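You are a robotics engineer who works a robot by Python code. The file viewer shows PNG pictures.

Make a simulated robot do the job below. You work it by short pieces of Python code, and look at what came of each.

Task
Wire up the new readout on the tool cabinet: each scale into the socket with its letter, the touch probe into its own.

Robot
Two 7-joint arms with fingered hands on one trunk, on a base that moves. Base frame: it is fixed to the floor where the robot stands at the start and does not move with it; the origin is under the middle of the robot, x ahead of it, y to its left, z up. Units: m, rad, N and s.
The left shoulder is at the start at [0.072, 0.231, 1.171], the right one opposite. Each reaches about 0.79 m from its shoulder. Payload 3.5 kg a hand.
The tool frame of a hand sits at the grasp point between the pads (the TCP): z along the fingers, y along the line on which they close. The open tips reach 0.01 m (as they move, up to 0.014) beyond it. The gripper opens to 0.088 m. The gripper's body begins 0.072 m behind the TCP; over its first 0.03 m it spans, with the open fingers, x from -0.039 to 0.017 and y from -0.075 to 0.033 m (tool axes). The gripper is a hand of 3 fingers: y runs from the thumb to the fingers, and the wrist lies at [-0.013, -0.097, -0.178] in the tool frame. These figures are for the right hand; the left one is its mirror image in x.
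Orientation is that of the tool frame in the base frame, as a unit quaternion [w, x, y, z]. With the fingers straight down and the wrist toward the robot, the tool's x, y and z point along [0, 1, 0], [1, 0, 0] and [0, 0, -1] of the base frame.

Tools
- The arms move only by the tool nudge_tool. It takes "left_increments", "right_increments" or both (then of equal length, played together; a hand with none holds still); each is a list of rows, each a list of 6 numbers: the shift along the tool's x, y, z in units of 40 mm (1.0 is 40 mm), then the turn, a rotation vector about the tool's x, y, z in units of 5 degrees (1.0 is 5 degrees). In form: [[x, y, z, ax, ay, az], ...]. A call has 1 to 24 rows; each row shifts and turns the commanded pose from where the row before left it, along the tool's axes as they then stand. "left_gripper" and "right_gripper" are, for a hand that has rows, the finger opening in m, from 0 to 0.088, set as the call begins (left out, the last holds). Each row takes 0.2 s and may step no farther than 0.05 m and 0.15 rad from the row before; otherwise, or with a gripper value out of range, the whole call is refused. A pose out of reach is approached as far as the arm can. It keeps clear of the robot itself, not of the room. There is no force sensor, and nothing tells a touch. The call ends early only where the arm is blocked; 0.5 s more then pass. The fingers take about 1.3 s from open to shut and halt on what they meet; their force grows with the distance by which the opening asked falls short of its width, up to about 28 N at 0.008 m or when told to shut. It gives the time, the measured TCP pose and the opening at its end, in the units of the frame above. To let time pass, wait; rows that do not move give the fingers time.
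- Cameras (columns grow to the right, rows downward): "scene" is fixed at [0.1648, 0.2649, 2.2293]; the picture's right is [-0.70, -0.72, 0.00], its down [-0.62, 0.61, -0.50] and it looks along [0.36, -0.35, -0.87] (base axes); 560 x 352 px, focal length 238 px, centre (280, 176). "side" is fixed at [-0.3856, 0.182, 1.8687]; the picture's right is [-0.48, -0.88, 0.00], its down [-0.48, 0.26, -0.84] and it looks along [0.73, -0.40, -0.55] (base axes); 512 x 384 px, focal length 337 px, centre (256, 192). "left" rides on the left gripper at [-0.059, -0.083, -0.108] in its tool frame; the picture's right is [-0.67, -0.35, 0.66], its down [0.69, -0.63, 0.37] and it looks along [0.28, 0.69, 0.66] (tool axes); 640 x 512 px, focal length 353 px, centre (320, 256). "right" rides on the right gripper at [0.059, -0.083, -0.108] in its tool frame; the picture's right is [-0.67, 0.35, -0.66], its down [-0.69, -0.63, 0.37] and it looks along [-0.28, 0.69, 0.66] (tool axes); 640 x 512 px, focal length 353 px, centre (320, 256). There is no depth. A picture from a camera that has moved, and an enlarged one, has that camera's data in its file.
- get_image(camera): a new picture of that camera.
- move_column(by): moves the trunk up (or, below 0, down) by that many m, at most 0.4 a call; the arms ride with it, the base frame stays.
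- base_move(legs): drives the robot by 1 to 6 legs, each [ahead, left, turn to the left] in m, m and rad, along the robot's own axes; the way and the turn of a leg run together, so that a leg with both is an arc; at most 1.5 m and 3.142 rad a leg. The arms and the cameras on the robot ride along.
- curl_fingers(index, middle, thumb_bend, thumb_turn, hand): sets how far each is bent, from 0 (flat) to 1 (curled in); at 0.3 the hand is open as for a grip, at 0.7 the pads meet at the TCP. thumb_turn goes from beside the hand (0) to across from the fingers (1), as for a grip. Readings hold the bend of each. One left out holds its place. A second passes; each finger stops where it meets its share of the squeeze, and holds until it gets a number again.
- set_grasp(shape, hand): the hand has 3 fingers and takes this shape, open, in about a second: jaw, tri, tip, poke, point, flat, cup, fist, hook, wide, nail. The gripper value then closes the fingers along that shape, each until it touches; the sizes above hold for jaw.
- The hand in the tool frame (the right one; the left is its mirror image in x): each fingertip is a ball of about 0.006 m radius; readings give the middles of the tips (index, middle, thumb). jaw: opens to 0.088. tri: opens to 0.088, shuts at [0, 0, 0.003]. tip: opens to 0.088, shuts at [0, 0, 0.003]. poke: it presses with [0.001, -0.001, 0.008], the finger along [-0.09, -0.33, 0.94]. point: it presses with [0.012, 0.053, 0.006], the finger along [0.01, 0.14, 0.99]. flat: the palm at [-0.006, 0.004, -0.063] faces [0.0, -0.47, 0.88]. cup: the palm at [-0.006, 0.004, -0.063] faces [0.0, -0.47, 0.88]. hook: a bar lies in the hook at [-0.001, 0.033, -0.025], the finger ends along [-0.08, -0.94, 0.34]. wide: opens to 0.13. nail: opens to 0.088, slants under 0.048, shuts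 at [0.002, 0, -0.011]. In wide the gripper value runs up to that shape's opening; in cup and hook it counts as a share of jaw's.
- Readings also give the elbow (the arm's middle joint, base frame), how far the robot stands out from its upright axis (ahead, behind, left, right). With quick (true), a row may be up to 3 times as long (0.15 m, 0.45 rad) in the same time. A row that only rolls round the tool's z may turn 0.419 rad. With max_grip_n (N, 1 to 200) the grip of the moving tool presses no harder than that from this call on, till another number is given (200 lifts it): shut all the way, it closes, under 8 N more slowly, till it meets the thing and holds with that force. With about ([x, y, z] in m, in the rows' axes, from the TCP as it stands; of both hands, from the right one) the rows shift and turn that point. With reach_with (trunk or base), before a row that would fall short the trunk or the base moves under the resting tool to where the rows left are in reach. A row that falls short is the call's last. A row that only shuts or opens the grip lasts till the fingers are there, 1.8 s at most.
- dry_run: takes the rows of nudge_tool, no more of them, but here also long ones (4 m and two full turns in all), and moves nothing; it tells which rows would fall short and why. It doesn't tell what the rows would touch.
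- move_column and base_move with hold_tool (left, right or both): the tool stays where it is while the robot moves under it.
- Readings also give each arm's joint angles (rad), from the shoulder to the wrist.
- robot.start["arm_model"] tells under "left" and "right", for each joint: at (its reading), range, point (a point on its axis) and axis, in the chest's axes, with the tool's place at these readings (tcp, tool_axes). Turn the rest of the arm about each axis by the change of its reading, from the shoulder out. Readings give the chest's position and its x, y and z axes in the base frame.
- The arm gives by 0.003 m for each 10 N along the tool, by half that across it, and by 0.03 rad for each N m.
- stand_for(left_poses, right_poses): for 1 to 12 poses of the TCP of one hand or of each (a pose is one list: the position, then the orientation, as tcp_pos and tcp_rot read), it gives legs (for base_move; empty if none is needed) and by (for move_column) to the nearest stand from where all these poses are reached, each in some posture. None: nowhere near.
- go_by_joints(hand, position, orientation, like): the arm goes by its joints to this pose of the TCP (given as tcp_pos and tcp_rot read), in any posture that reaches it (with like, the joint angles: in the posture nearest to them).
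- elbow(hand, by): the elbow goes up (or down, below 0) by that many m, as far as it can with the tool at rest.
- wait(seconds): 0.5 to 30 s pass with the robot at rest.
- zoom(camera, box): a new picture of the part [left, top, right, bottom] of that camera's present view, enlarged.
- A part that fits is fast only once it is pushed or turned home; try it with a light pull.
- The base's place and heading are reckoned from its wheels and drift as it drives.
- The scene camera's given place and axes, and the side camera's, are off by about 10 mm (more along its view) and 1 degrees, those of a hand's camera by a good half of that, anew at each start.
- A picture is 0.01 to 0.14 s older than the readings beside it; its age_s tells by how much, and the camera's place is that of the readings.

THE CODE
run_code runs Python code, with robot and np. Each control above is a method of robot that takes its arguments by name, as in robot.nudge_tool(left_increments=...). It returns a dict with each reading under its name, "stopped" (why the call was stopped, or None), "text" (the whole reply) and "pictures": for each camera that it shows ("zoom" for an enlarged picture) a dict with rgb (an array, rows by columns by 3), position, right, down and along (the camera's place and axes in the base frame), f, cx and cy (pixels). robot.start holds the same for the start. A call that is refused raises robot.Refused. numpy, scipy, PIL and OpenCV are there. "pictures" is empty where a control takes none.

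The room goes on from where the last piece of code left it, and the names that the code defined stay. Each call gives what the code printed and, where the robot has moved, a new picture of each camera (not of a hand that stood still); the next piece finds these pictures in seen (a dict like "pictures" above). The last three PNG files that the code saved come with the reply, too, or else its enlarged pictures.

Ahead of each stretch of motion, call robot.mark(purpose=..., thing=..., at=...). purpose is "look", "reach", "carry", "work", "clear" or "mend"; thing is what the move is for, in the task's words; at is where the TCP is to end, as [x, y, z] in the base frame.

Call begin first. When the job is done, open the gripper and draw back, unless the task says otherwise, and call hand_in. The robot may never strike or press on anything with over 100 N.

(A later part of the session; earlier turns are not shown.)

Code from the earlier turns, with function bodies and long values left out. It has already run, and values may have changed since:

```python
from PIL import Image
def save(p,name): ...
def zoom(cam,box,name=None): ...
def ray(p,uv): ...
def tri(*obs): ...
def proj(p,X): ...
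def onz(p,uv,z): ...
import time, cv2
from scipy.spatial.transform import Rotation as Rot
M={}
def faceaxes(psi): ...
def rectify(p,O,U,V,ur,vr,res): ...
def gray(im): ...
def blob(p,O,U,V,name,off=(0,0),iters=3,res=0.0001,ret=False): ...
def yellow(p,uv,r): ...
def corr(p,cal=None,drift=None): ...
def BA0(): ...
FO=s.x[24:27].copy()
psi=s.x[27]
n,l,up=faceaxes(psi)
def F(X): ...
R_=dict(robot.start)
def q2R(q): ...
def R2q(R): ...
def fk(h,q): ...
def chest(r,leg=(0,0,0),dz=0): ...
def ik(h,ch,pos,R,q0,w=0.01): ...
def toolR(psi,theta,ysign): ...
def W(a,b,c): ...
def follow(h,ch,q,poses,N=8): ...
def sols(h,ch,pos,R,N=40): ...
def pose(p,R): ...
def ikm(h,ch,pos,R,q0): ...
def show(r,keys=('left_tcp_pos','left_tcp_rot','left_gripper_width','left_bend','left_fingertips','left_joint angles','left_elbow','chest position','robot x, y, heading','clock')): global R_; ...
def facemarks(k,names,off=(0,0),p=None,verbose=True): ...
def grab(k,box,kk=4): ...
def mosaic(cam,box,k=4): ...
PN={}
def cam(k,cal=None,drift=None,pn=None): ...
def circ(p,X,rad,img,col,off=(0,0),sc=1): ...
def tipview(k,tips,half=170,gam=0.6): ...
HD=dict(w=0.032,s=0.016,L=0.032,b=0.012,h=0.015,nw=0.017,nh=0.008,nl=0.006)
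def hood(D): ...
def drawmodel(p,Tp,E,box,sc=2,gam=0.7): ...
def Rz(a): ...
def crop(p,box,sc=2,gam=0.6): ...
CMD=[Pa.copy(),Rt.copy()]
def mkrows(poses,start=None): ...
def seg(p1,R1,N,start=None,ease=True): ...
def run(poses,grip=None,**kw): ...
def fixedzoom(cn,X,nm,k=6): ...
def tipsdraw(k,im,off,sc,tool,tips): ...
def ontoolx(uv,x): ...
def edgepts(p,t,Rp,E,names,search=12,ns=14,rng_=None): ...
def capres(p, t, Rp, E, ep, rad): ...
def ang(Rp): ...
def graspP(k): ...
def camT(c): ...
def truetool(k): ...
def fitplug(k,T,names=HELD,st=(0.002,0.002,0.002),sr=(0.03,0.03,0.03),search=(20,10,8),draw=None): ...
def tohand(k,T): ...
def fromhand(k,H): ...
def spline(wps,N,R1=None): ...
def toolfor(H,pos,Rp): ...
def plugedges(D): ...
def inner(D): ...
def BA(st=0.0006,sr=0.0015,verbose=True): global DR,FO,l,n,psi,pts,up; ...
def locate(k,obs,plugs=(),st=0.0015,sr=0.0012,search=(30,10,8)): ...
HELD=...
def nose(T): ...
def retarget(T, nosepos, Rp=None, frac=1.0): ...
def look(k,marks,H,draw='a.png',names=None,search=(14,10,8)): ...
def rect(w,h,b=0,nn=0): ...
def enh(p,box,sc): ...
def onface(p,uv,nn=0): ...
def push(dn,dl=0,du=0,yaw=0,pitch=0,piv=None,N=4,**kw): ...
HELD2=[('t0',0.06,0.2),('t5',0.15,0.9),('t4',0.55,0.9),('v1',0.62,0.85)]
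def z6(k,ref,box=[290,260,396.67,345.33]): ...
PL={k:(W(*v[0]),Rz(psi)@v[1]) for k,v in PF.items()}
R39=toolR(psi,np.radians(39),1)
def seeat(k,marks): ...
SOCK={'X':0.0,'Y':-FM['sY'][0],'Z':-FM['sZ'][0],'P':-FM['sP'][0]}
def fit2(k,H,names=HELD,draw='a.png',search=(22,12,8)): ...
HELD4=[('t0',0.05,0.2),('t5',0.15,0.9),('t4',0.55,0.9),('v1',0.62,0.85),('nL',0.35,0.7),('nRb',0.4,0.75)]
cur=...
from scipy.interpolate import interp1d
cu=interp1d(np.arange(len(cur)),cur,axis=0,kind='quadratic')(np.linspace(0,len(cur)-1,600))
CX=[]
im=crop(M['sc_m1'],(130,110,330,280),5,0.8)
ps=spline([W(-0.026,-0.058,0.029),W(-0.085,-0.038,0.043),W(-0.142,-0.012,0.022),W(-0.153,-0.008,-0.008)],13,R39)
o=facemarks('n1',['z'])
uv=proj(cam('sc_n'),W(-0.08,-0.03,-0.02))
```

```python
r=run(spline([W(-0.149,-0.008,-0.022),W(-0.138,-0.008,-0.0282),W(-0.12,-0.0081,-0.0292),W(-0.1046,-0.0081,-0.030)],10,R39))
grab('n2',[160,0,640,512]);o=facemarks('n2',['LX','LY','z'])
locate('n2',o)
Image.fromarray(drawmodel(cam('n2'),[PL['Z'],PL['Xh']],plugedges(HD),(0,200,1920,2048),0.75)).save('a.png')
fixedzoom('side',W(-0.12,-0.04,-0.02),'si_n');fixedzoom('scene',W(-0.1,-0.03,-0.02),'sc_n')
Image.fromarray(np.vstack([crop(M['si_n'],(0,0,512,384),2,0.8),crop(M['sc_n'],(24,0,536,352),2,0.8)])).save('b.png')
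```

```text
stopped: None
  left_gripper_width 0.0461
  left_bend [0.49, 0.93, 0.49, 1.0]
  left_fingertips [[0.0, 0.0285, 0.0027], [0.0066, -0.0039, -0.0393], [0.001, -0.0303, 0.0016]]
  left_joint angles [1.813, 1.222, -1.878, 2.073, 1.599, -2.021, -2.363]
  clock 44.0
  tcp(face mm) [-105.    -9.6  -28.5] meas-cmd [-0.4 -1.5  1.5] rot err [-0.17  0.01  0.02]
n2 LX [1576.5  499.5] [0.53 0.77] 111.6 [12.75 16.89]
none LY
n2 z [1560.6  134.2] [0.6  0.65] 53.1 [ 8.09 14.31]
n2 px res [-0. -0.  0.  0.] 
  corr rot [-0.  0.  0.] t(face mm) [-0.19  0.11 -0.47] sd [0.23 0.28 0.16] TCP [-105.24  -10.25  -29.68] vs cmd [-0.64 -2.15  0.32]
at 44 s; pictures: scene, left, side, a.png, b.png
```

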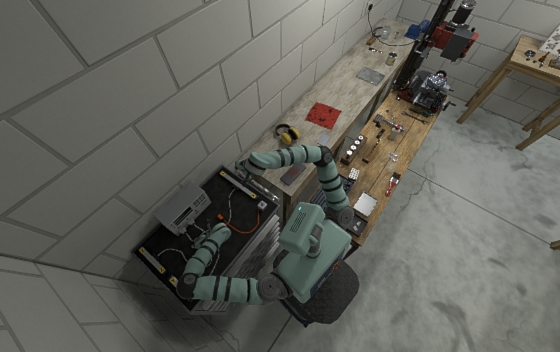

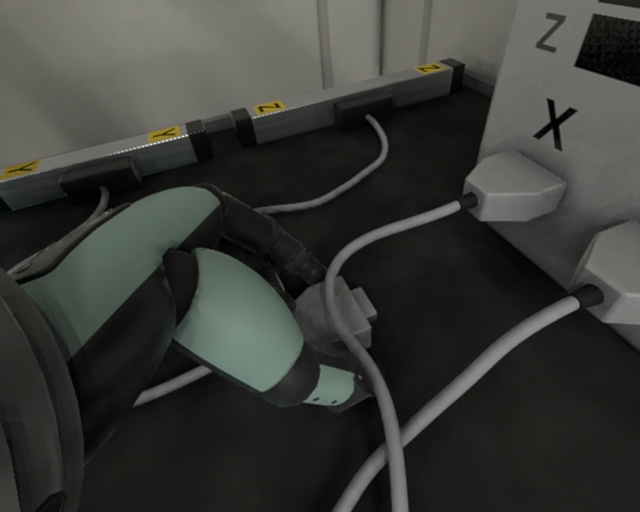

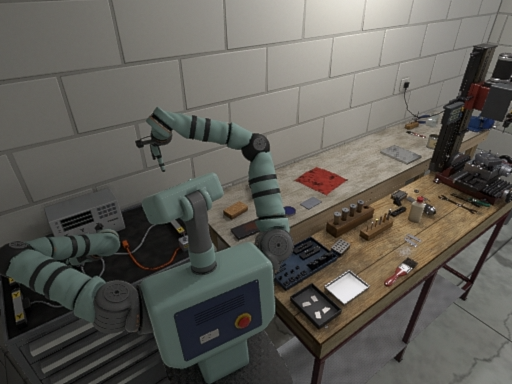

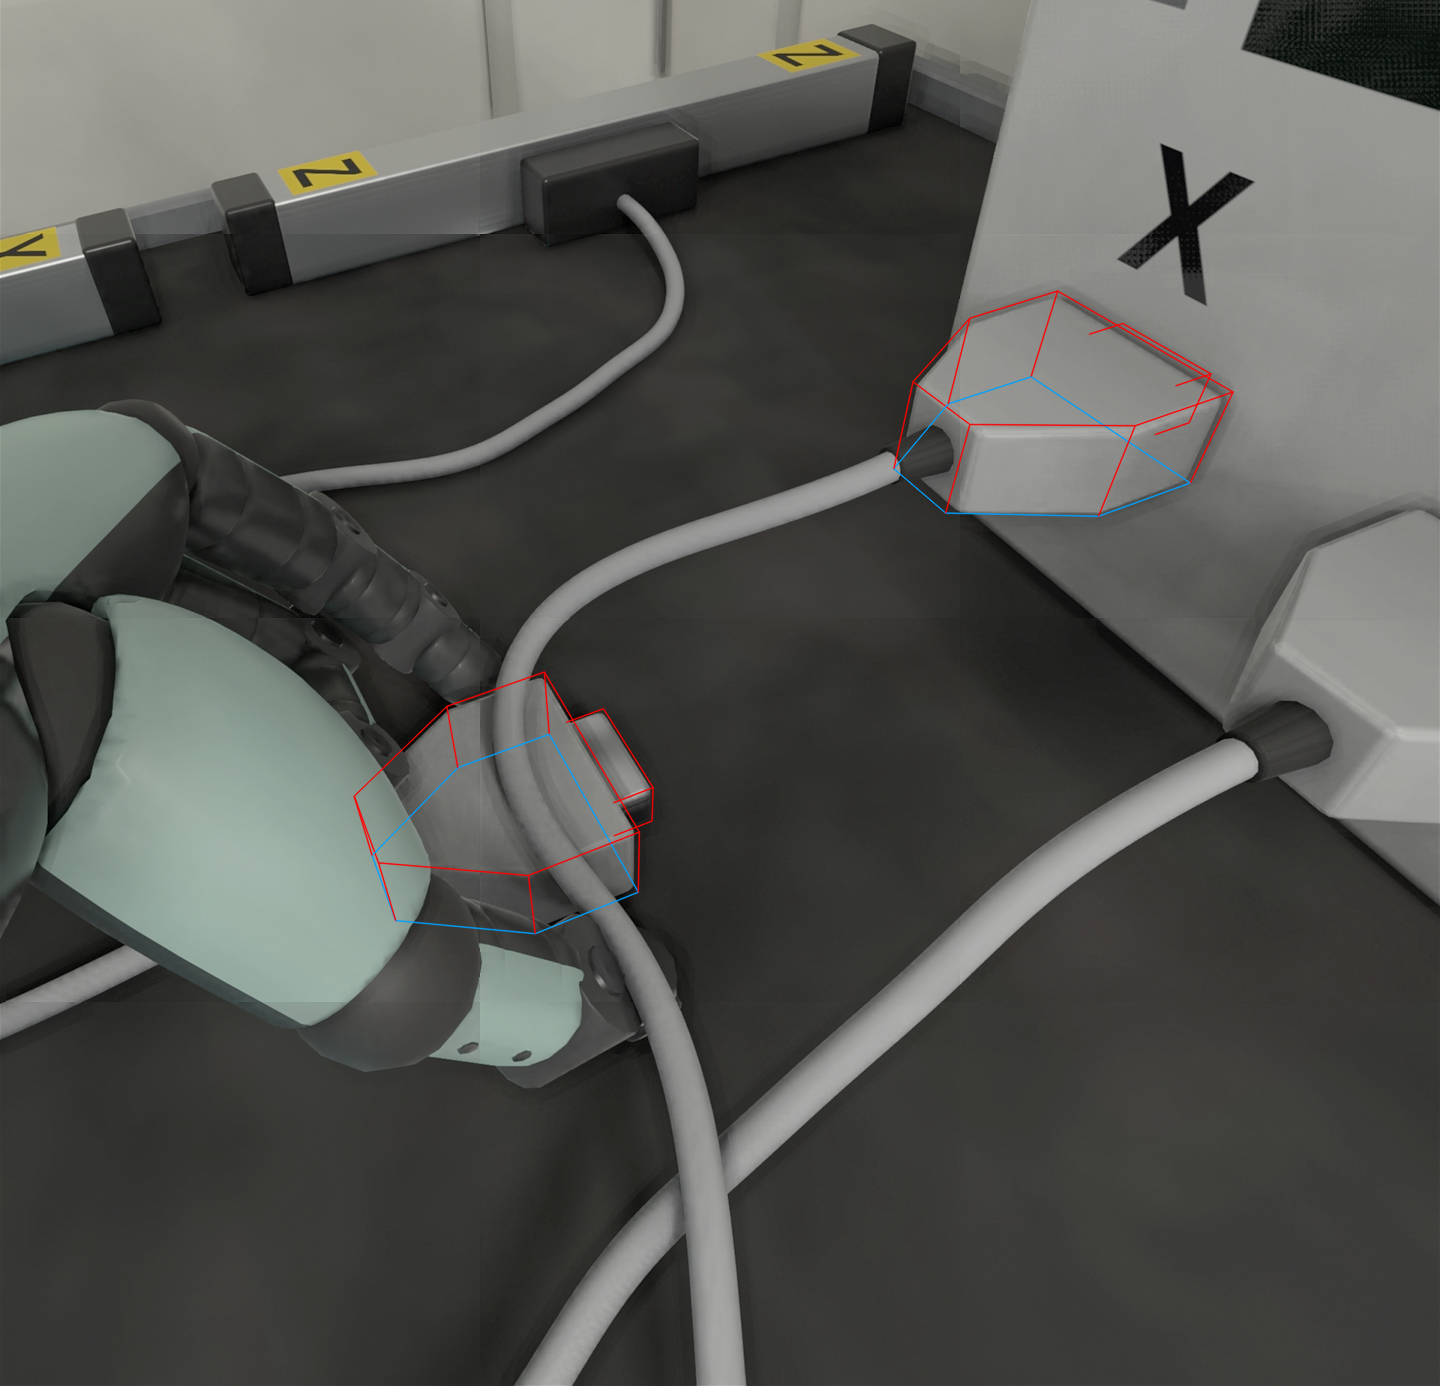

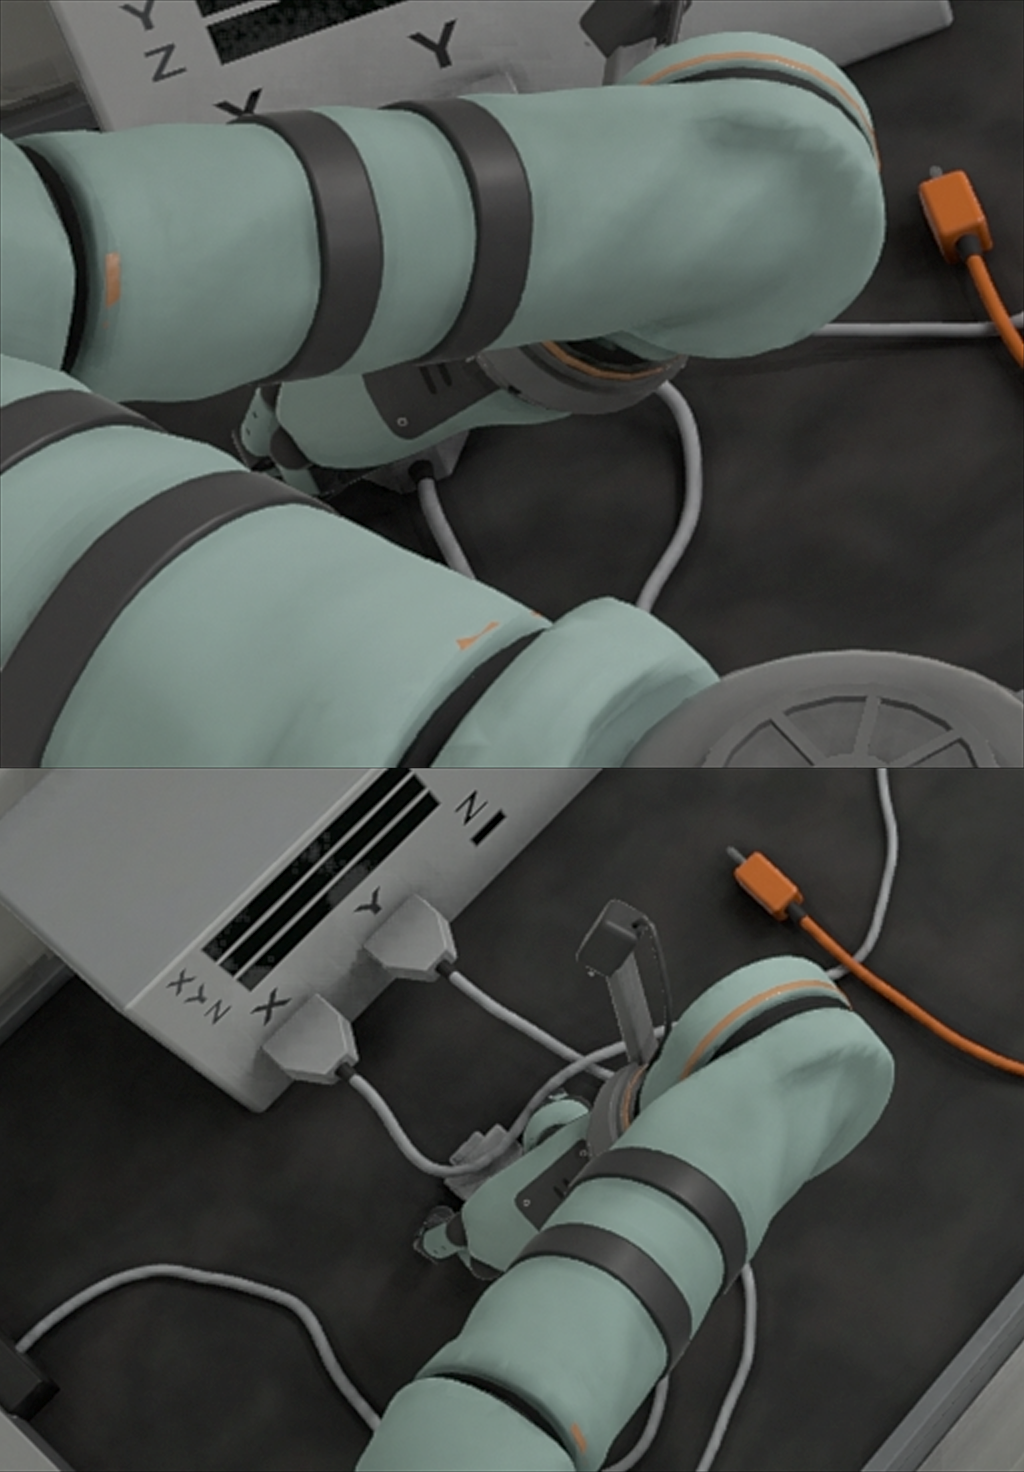

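```python
zc=np.array([F(onz(cam('sc0'),uv,FO[2]-0.039)) for uv in [(133,365),(150,345),(175,337),(205,341),(228,350),(237,372),(255,398),(280,409),(310,410),(335,400),(347,375),(340,350),(320,330),(303,316)]])
print((zc[:,:2]*1000).round().tolist(),np.linalg.norm(np.diff(zc,axis=0),axis=1).sum(),np.linalg.norm(zc[0]-[-0.04,-0.116,0]))
r=run([(CMD[0]+n*0.0008+l*0.0004,CMD[1].copy())]*3,0.0)
grab('n3',[160,0,640,512]);o=facemarks('n3',['LX','z'],verbose=False);locate('n3',o)
Tp=fitplug('n3',PL['Z'],[('t0',0.1,0.2),('t5',0.1,0.4),('t4',0.6,0.9),('v1',0.62,0.85),'nf',('nL',0.45,0.8)],st=(0.002,0.002,0.0002),sr=(0.01,0.01,0.03),search=(16,10,8),draw='a.png');HZ=tohand('n3',Tp)
```

```text
[[1.0, 168.0], [4.0, 138.0], [-14.0, 112.0], [-50.0, 92.0], [-82.0, 81.0], [-113.0, 92.0], [-156.0, 100.0], [-191.0, 90.0], [-222.0, 67.0], [-238.0, 40.0], [-228.0, 9.0], [-198.0, -7.0], [-159.0, -10.0], [-128.0, -9.0]] 0.45695550315612027 0.28958930701108276
stopped: None
  left_gripper_width 0.0239
  left_bend [0.56, 0.93, 0.57, 1.0]
  left_fingertips [[0.0006, 0.0191, 0.0049], [0.0066, -0.0039, -0.0393], [0.0, -0.0225, 0.0031]]
  left_joint angles [1.813, 1.222, -1.88, 2.07, 1.599, -2.025, -2.365]
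  clock 45.1
  tcp(face mm) [-104.9  -10.   -28.7] meas-cmd [-1.1 -2.3  1.3] rot err [0.04 0.03 0.1 ]
n3 px res [ 0.1 -0.1 -0.1  0.1] 
  corr rot [-0.01 -0.01  0.01] t(face mm) [0.94 1.25 0.14] sd [0.23 0.28 0.16] TCP [-104.1    -9.26  -29.25] vs cmd [-0.3  -1.56  0.75]
n3 plug [-92.15 -10.12 -34.48] ang [ 0.06 -0.3  -0.66] change mm [ 0.12 -1.25 -0.07] deg [ 0.05 -0.32 -0.59] sd [0.07 0.17 0.21] [0.5  0.34 0.18]
   res mm {'t0': (np.float64(0.0), np.float64(0.0), 10), 't5': (np.float64(0.12), np.float64(0.28), 7), 't4': (np.float64(-0.03), np.float64(0.02), 10), 'v1': (np.float64(-0.01), np.float64(0.0), 10), 'nf': (np.float64(-0.01), np.float64(0.01), 10), 'nL': (np.float64(0.0), np.float64(0.02), 10)}
at 45 s; pictures: scene, left, side, a.png
```

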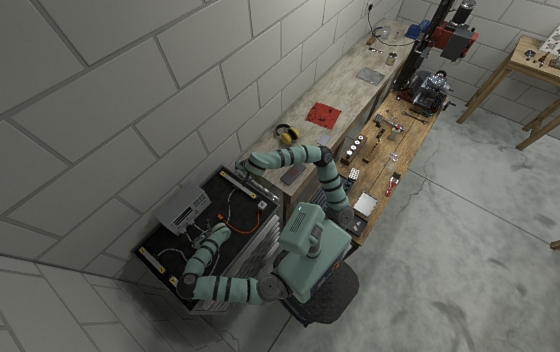

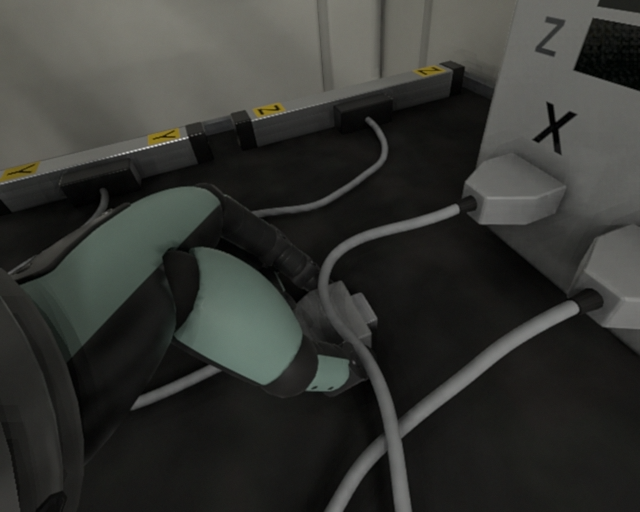

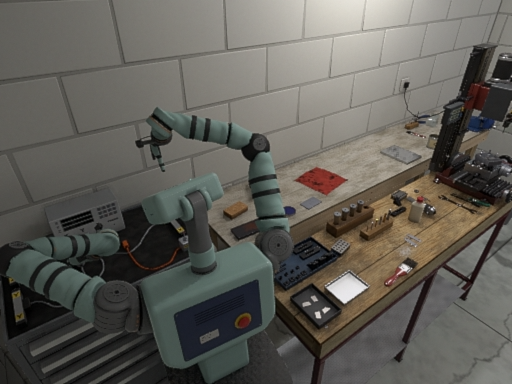

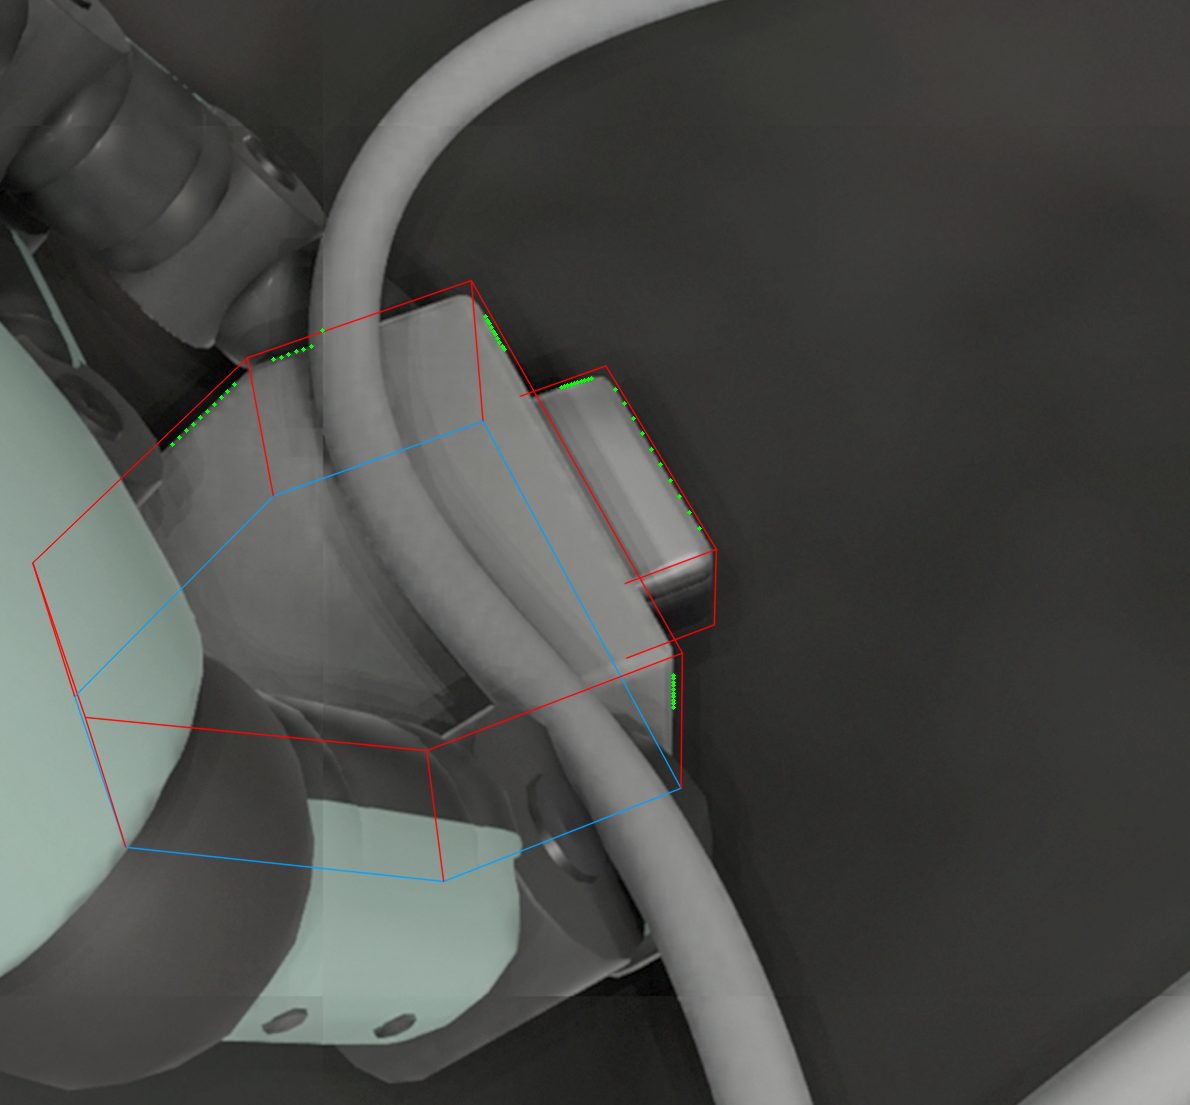

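```python
Rplug=Rz(psi)@Rot.from_rotvec([0,np.radians(2.0),0]).as_matrix()
Pt,Rg=toolfor(HZ,W(-0.0145,SOCK['Z']+0.0015,0),Rplug)
robot.mark(purpose='carry',thing="Z scale's plug to socket Z",at=[float(v) for v in Pt+n*0.0145])
r=run(spline([W(-0.124,-0.001,-0.027),W(-0.143,0.006,-0.022),W(-0.149,0.006,-0.008)],7))
fixedzoom('scene',W(-0.1,-0.03,-0.02),'sc_n');Image.fromarray(crop(M['sc_n'],(0,0,560,352),2,0.8)).save('b.png')
```

```text
stopped: None
  left_gripper_width 0.0188
  left_bend [0.58, 1.0, 0.59, 1.0]
  left_fingertips [[-0.0014, 0.0163, 0.0044], [0.0078, -0.0018, -0.049], [0.0006, -0.021, 0.0028]]
  left_joint angles [1.887, 1.344, -1.909, 2.269, 1.672, -2.115, -2.271]
  clock 46.9
  tcp(face mm) [-150.3    6.4   -8.2] meas-cmd [-1.3  0.4 -0.2] rot err [-0.21  0.01  0.13]
at 47 s; pictures: scene, left, side, b.png
```

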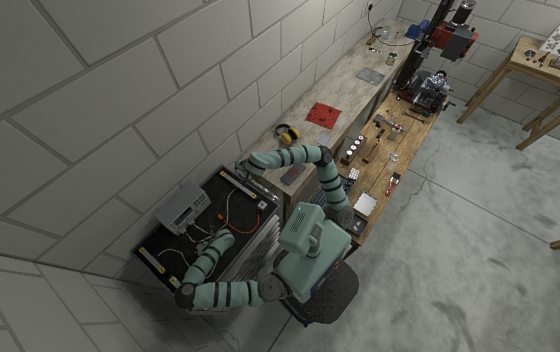

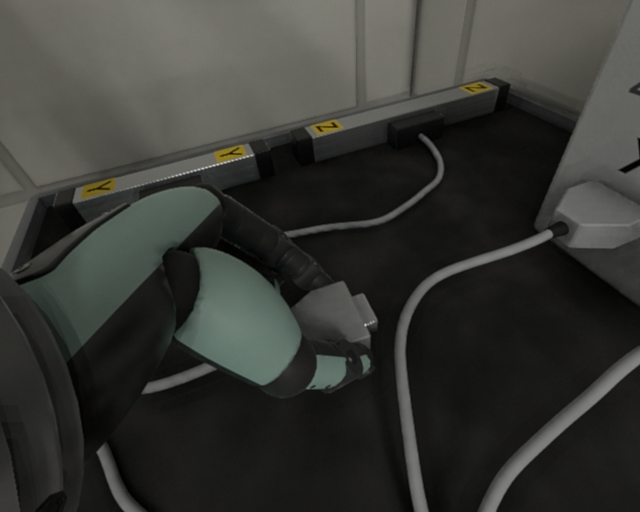

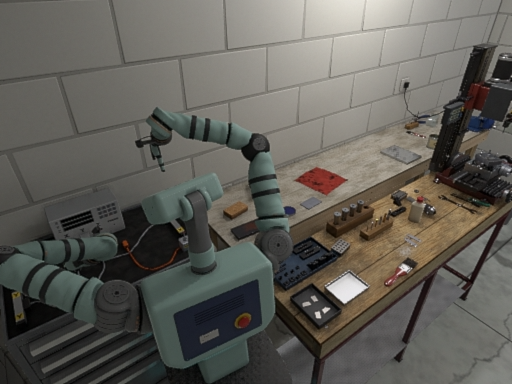

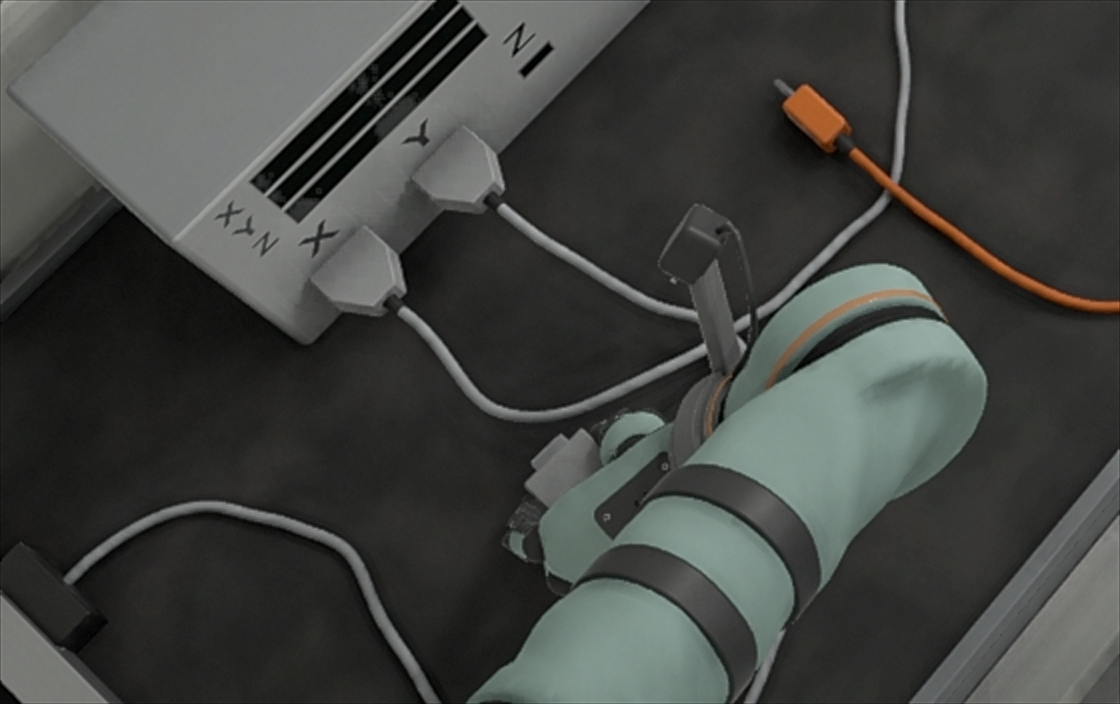

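```python
grab('n4',[160,128,480,512]);PN['n4']=np.zeros(6)
Tp=fit2('n4',HZ);print(tohand('n4',Tp)[0]-HZ[0])
def hv(k):
    p=M[k];x0=p['cx']-640+470;y0=p['cy']-1024+950;return crop(p,(x0,y0,x0+560,y0+640),1.2,0.7)
Image.fromarray(np.hstack([hv('m4'),hv('n4')])).save('a.png')
```

```text
n4 plug [-136.89    3.14  -12.45] ang [-0.05 -1.71 -3.81] change mm [-0.11 -1.04  0.65] deg [ 0.02 -1.54 -3.11] sd [0.16 0.39 0.48] [0.92 0.5  0.2 ]
   res mm {'t0': (np.float64(-0.0), np.float64(0.05), 10), 't5': (np.float64(-0.0), np.float64(0.08), 7), 't4': (np.float64(-0.0), np.float64(0.02), 10), 'v1': (np.float64(-0.01), np.float64(0.03), 10), 'nf': (np.float64(-0.01), np.float64(0.01), 10), 'nL': (np.float64(-0.0), np.float64(0.02), 10), 'nv': (np.float64(0.02), np.float64(0.03), 9)}
  free NOSE [-130.64    2.72  -12.27]
[-0.0003 -0.001  -0.0006]
at 47 s; pictures: a.png
```

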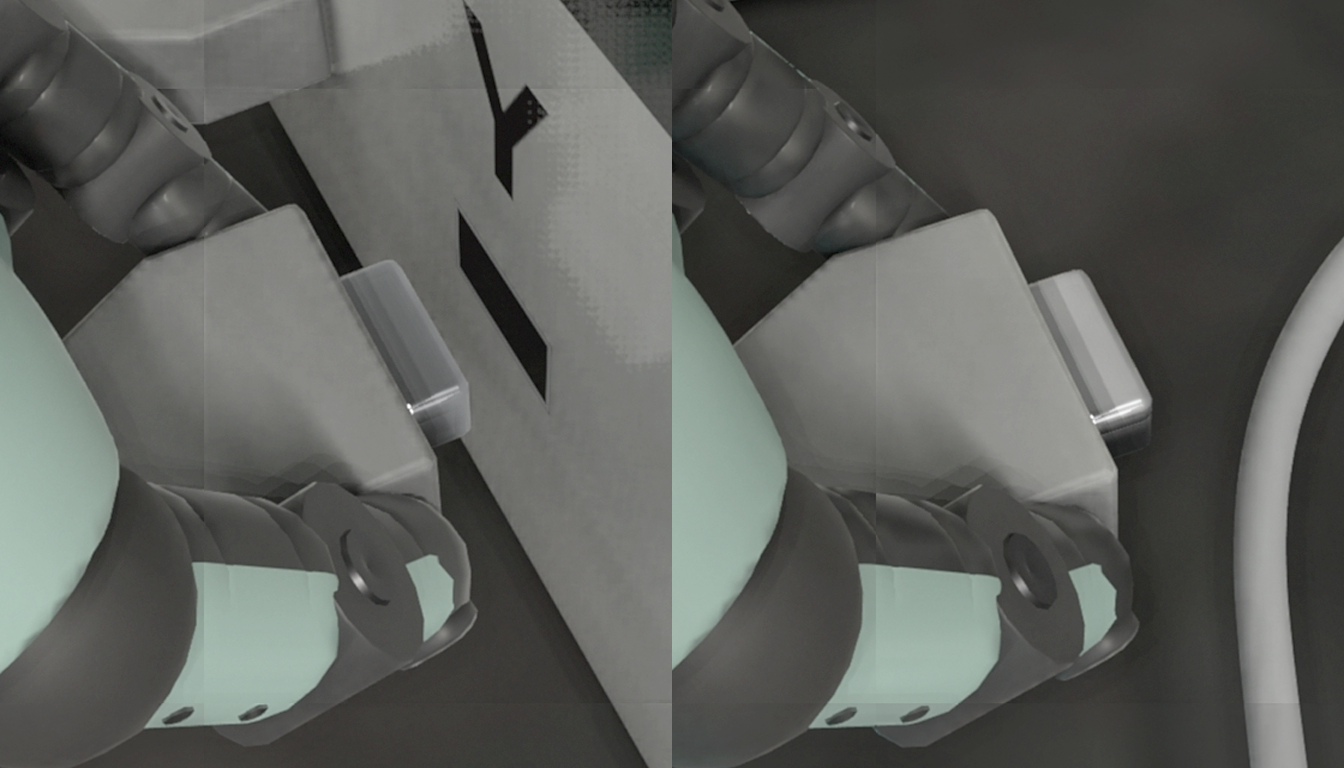

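```python
HZ0=HZ;HZ=tohand('n4',Tp)
Rplug=Rz(psi)@Rot.from_rotvec([0,np.radians(1.0),np.radians(-1.0)]).as_matrix()
Pt,Rg=toolfor(HZ,W(-0.016,SOCK['Z']+0.001,0.0008),Rplug);print(F(Pt)*1000)
r=run(spline([W(-0.144,-0.002,0.016),W(-0.118,-0.06,0.031),W(-0.075,-0.108,0.02),W(-0.045,-0.114,0.009),Pt],15,Rg))
seeat('n5',['sZ','sP','LZ','k00','k01','k10','k11'])
Tp=fit2('n5',HZ)
Tp=fitplug('n5',Tp,HELD,search=(8,),draw='a.png');print('NOSE',(F(nose(Tp))-[0,SOCK['Z'],0])*1000,'in hand',(tohand('n5',Tp)[0]-HZ0[0])*1000)
fixedzoom('scene',W(-0.1,-0.03,-0.02),'sc_n',4);Image.fromarray(crop(M['sc_n'],(0,0,560,352),2,0.8)).save('b.png')
```

```text
[ -27.6664 -113.7578    5.9693]
stopped: None
  left_gripper_width 0.0176
  left_bend [0.59, 1.0, 0.57, 1.0]
  left_fingertips [[-0.0024, 0.0172, 0.0042], [0.007, -0.0022, -0.0498], [-0.0001, -0.0222, 0.0037]]
  left_joint angles [1.869, 0.831, -1.759, 1.55, 1.857, -2.105, -2.503]
  clock 50.4
  tcp(face mm) [ -24.9 -114.6    5.6] meas-cmd [ 2.8 -0.8 -0.3] rot err [-0.06 -0.02 -0.02]
n5 px res [ 0.1  0.  -0.1  0.1  0.2 -0.2 -0.1  0.4 -0.2 -0.3 -0.3 -0.6  0.5  0.5] 
  corr rot [ 0.04  0.01 -0.02] t(face mm) [0.42 0.12 0.51] sd [0.04 0.05 0.08] TCP [ -26.76 -115.7     6.04] vs cmd [ 0.9  -1.94  0.07]
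n5 px res [ 0.1 -0.  -0.1  0.1  0.2 -0.3 -0.1  0.8 -0.2 -0.4 -0.3 -0.6  0.4  0.4] 
  corr rot [ 0.05  0.01 -0.02] t(face mm) [0.42 0.12 0.54] sd [0.04 0.05 0.08] TCP [ -26.77 -115.7     6.07] vs cmd [ 0.9  -1.95  0.1 ]
n5 plug [ -14.52 -117.66    1.63] ang [-0.19 -1.01 -1.95] change mm [ 0.58 -0.59  0.76] deg [-0.08 -2.08 -0.83] sd [0.09 0.26 0.37] [0.87 0.41 0.18]
   res mm {'t0': (np.float64(0.0), np.float64(0.08), 10), 't5': (np.float64(-0.05), np.float64(0.1), 8), 't4': (np.float64(0.01), np.float64(0.02), 10), 'v1': (np.float64(-0.0), np.float64(0.02), 10), 'nf': (np.float64(-0.01), np.float64(0.01), 10), 'nL': (np.float64(0.02), np.float64(0.01), 10), 'nRb': (np.float64(0.01), np.float64(0.02), 6), 'nv': (np.float64(0.0), np.float64(0.03), 10)}
  free NOSE [  -8.26 -117.88    1.75]
n5 plug [ -14.53 -117.67    1.65] ang [ 0.06 -1.06 -1.99] change mm [-0.   -0.    0.01] deg [ 0.25 -0.04 -0.04] sd [0.07 0.27 0.37] [0.89 0.41 0.18]
   res mm {'t0': (np.float64(-0.01), np.float64(0.07), 10), 't5': (np.float64(0.0), np.float64(0.02), 5), 't4': (np.float64(-0.01), np.float64(0.02), 10), 'v1': (np.float64(-0.01), np.float64(0.02), 10), 'nf': (np.float64(-0.0), np.float64(0.01), 10), 'nL': (np.float64(0.01), np.float64(0.01), 10), 'nRb': (np.float64(0.01), np.float64(0.01), 5), 'nv': (np.float64(0.0), np.float64(0.03), 10)}
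NOSE [-8.2652 -1.7983  1.7629] in hand [-1.2019 -1.674  -0.8682]
at 51 s; pictures: scene, left, side, a.png, b.png
```

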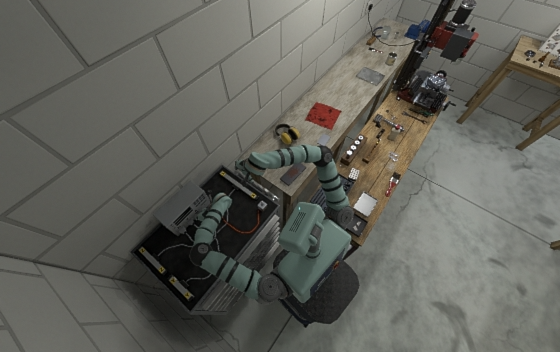

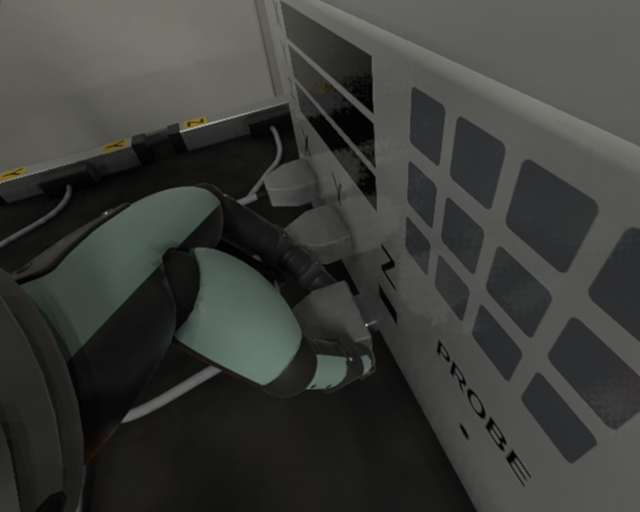

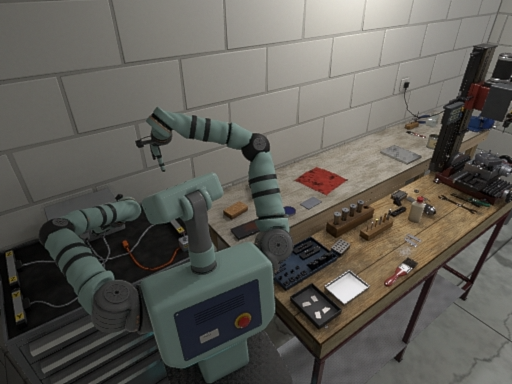

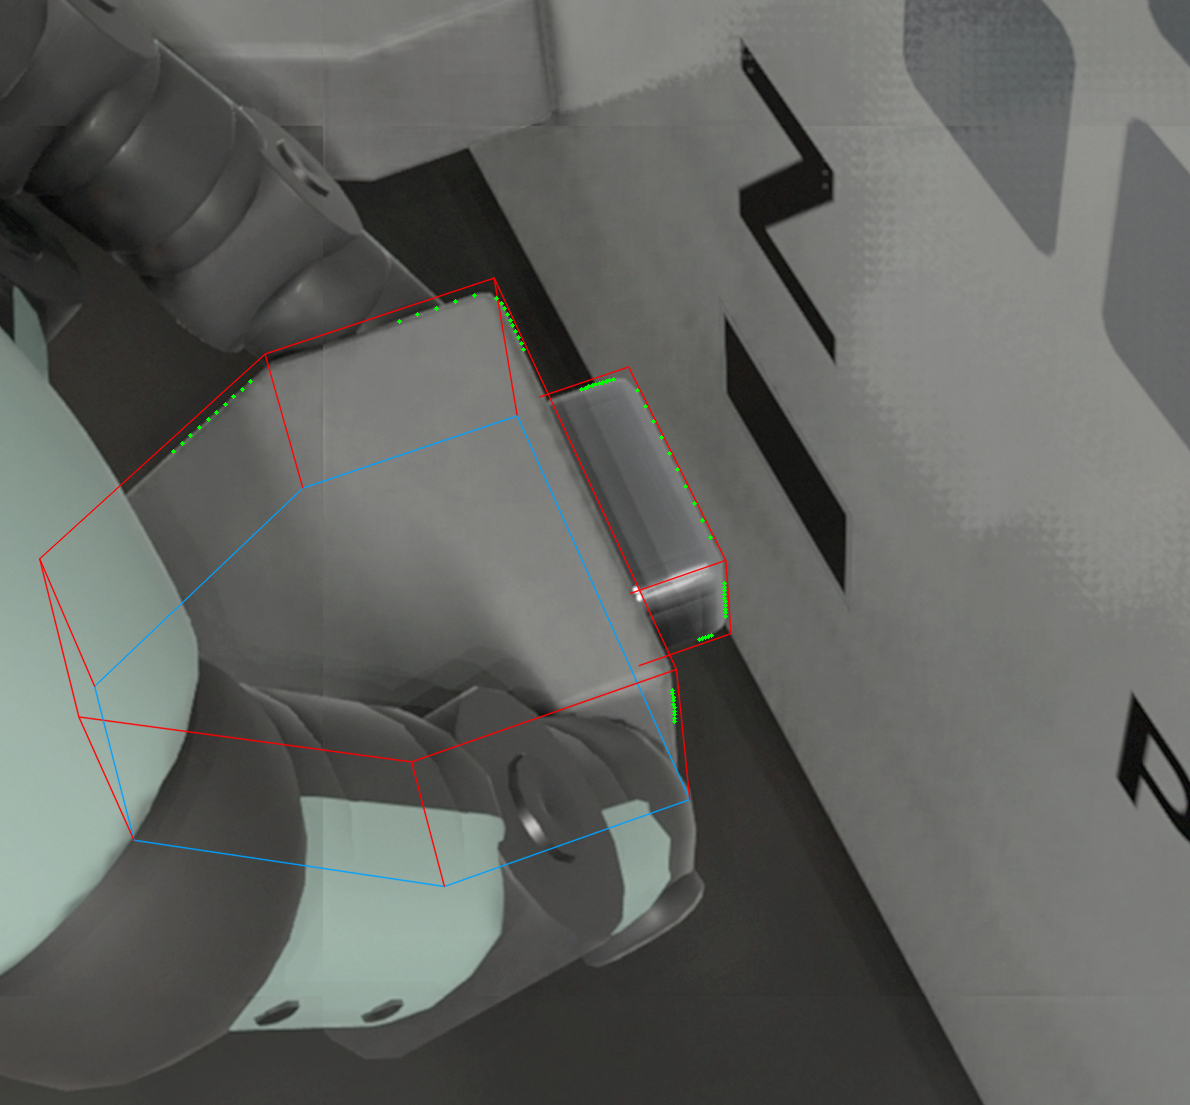

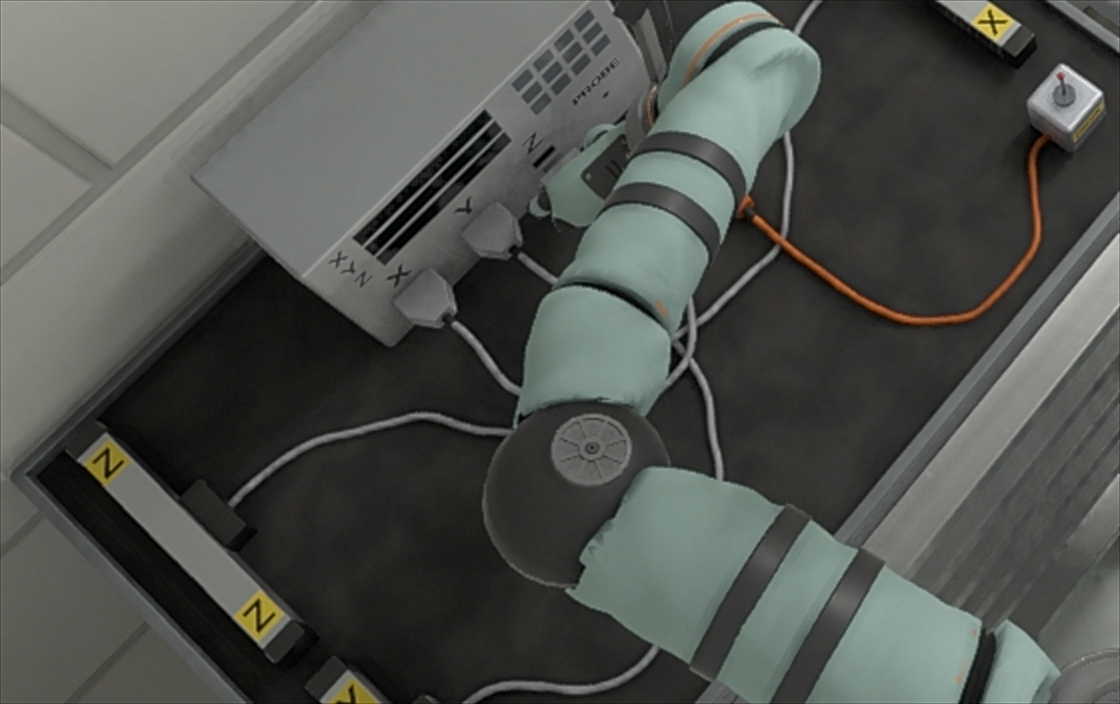

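```python
HZ=tohand('n5',Tp)
P1,R1=retarget(Tp,W(-0.002,SOCK['Z']-0.0007,0.0009),frac=1.0)
r=run(seg(P1,R1,3))
seeat('n6',['sP','k00','k01','k10','k11','k20'])
Tp=fitplug('n6',fromhand('n6',HZ),HELD4,st=(0.002,0.0004,0.0004),search=(14,10,8),draw='a.png');print('NOSE',(F(nose(Tp))-[0,SOCK['Z'],0])*1000)
```

```text
stopped: None
  left_gripper_width 0.0192
  left_bend [0.59, 1.0, 0.57, 1.0]
  left_fingertips [[-0.0024, 0.0172, 0.0042], [0.0062, -0.0021, -0.0488], [-0.0007, -0.0217, 0.0033]]
  left_joint angles [1.868, 0.801, -1.759, 1.48, 1.892, -2.117, -2.517]
  clock 51.6
  tcp(face mm) [ -21.5 -114.9    5.5] meas-cmd [-0.1 -1.6  0.1] rot err [ 0.13 -0.03 -0.04]
n6 px res [ 0.1  0.5  0.1 -0.5 -0.2  0.2 -0.4 -1.1  0.5  0.9 -0.1 -0.2] 
  corr rot [-0.03  0.01 -0.01] t(face mm) [ 0.   -0.4   0.75] sd [0.05 0.05 0.07] TCP [ -20.85 -115.63    5.36] vs cmd [ 0.6 -2.3 -0.1]
n6 px res [ 0.1  0.5  0.1 -0.5 -0.2  0.2 -0.4 -1.1  0.5  0.8 -0.1 -0.2] 
  corr rot [-0.03  0.01 -0.  ] t(face mm) [ 0.   -0.4   0.75] sd [0.05 0.05 0.07] TCP [ -20.85 -115.63    5.35] vs cmd [ 0.6  -2.3  -0.11]
n6 plug [  -7.81 -116.59    1.07] ang [-0.28 -1.17  2.27] change mm [0.82 0.55 0.34] deg [-0.42 -1.1   2.2 ] sd [0.06 0.29 0.44] [1.05 0.5  0.24]
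   res mm {'t0': (np.float64(0.05), np.float64(0.2), 10), 't5': (np.float64(-0.02), np.float64(0.02), 5), 't4': (np.float64(0.0), np.float64(0.02), 10), 'v1': (np.float64(0.0), np.float64(0.02), 7), 'nL': (np.float64(0.02), np.float64(0.01), 10), 'nRb': (np.float64(0.0), np.float64(0.02), 10)}
NOSE [-1.5451 -0.2595  1.1933]
at 52 s; pictures: scene, left, side, a.png
```

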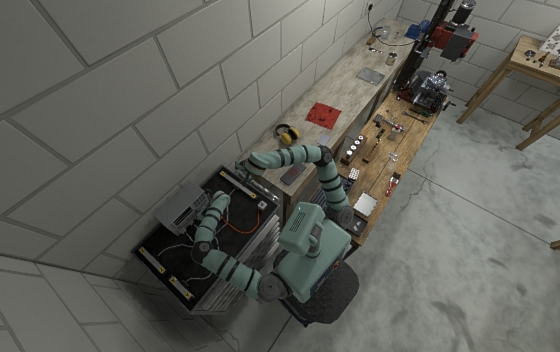

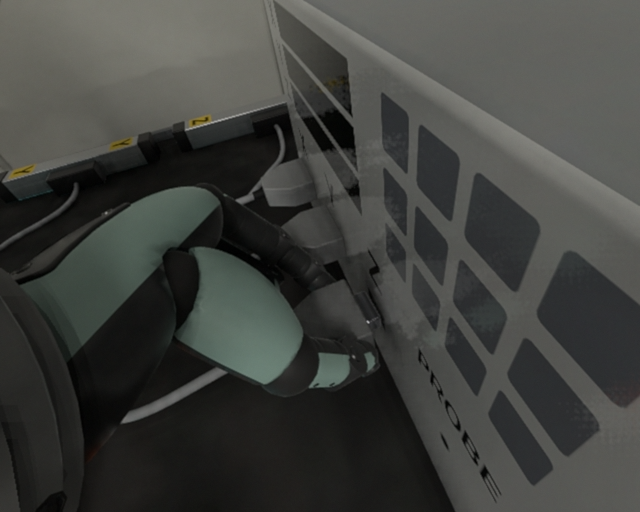

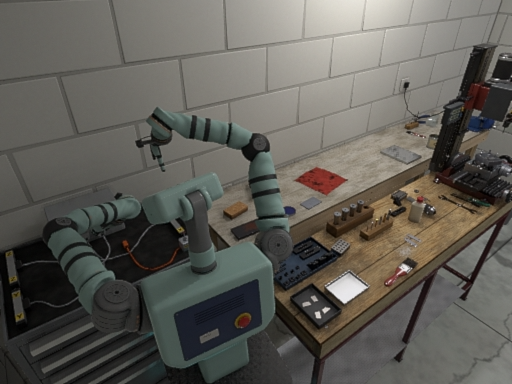

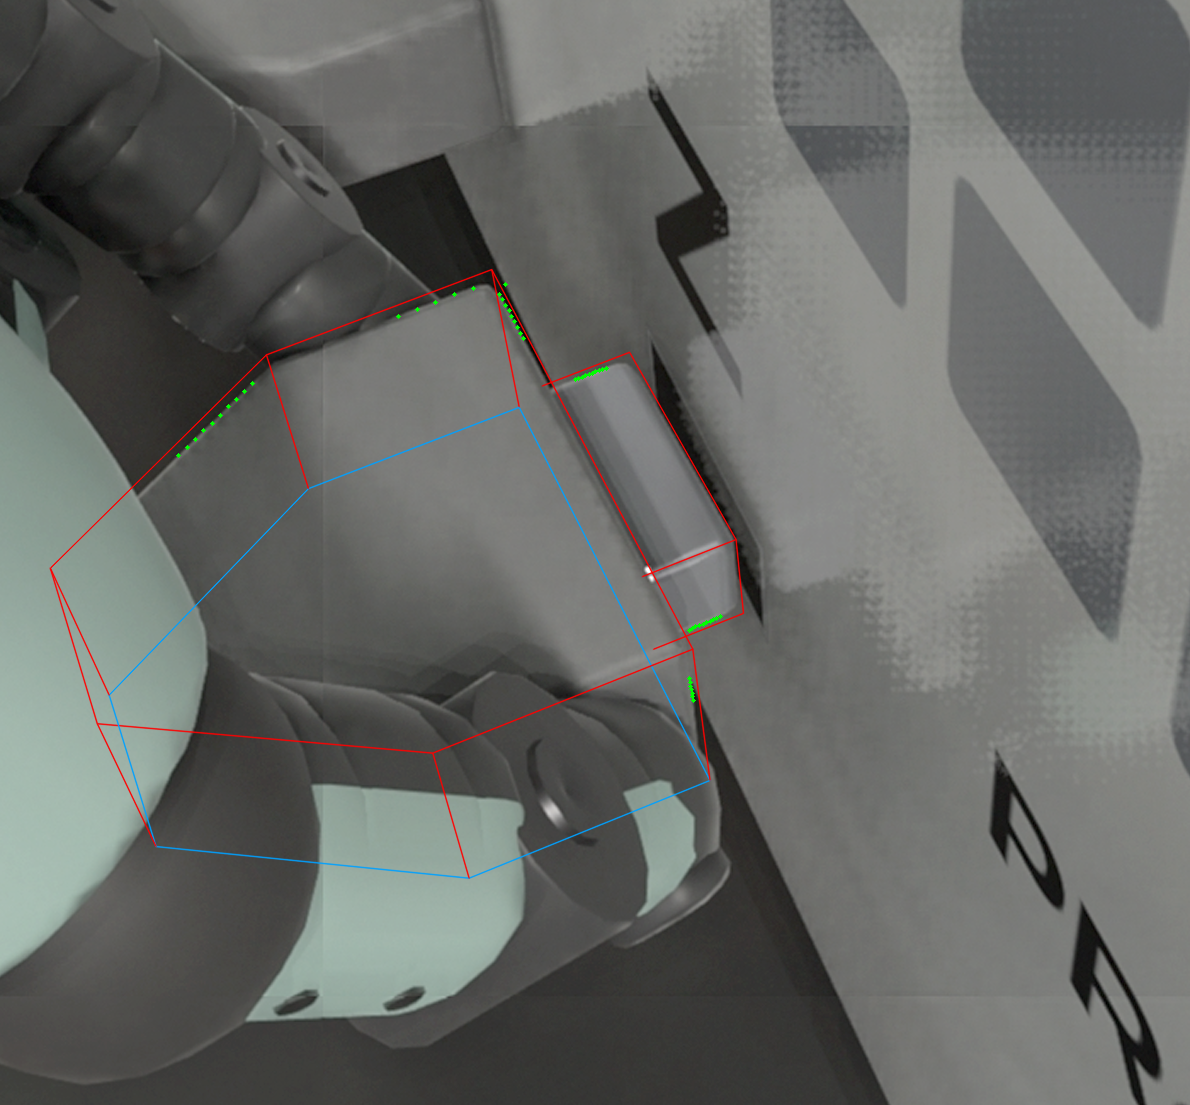

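```python
HZ=tohand('n6',Tp)
robot.mark(purpose='work',thing="press Z scale's plug into socket Z",at=[float(v) for v in CMD[0]+n*0.016])
P1=CMD[0]-l*0.0003-up*0.00025;R1=CMD[1].copy()
r=run([(P1+n*0.0012,R1),(P1+n*0.003-up*0.0002,R1),(P1+n*0.005-up*0.0005,R1),(P1+n*0.007-up*0.0009,R1)])
seeat('n7',['sP','k01','k10','k11','k20'])
Tp=fitplug('n7',fromhand('n7',(HZ[0]-CMD[1].T@n*0.0015,HZ[1])),HELD2+[('nL',0.2,0.4),('nRb',0.25,0.45)],st=(0.002,0.0004,0.0004),search=(18,10,8));print('NOSE',(F(nose(Tp))-[0,SOCK['Z'],0])*1000)
z6('zn7','n7');Image.fromarray(enh(M['zn7'],(0,0,640,512),2)).save('b.png')
```

```text
stopped: None
  left_gripper_width 0.0179
  left_bend [0.59, 1.0, 0.57, 1.0]
  left_fingertips [[0.0003, 0.0177, 0.0036], [0.0062, -0.0021, -0.0488], [0.0001, -0.0207, 0.0039]]
  left_joint angles [1.857, 0.787, -1.747, 1.438, 1.88, -2.108, -2.55]
  clock 53.0
  tcp(face mm) [ -16.  -114.5    5.8] meas-cmd [-1.6 -0.9  1.5] rot err [ 0.14  0.22 -0.15]
n7 px res [ 0.   0.5 -2.1 11.5 -0.3 -3.6  1.2 -0.2  0.3 -0.1] 
  corr rot [-0.19 -0.    0.27] t(face mm) [ 0.16 -0.66 -1.27] sd [0.11 0.06 0.14] TCP [ -15.38 -116.39    4.75] vs cmd [-0.93 -2.76  0.44]
n7 px res [-0.   0.4 -2.1 11.6 -0.3 -3.4  1.1 -0.3  0.3 -0. ] 
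  corr rot [-0.17 -0.01  0.26] t(face mm) [ 0.16 -0.66 -1.23] sd [0.11 0.06 0.14] TCP [ -15.37 -116.39    4.79] vs cmd [-0.92 -2.76  0.48]
n7 plug [  -5.24 -117.46    0.3 ] ang [-0.74 -1.35  6.08] change mm [-1.4  -0.07 -0.13] deg [-0.32 -0.44  3.6 ] sd [0.06 0.22 0.32] [0.98 0.48 0.23]
   res mm {'t0': (np.float64(0.04), np.float64(0.23), 10), 't5': (np.float64(0.03), np.float64(0.1), 9), 't4': (np.float64(-0.01), np.float64(0.05), 10), 'v1': (np.float64(0.01), np.float64(0.0), 4), 'nL': (np.float64(-0.07), np.float64(0.16), 10), 'nRb': (np.float64(-0.02), np.float64(0.01), 6)}
NOSE [ 0.9919 -0.7065  0.4381]
at 53 s; pictures: scene, left, side, b.png
```

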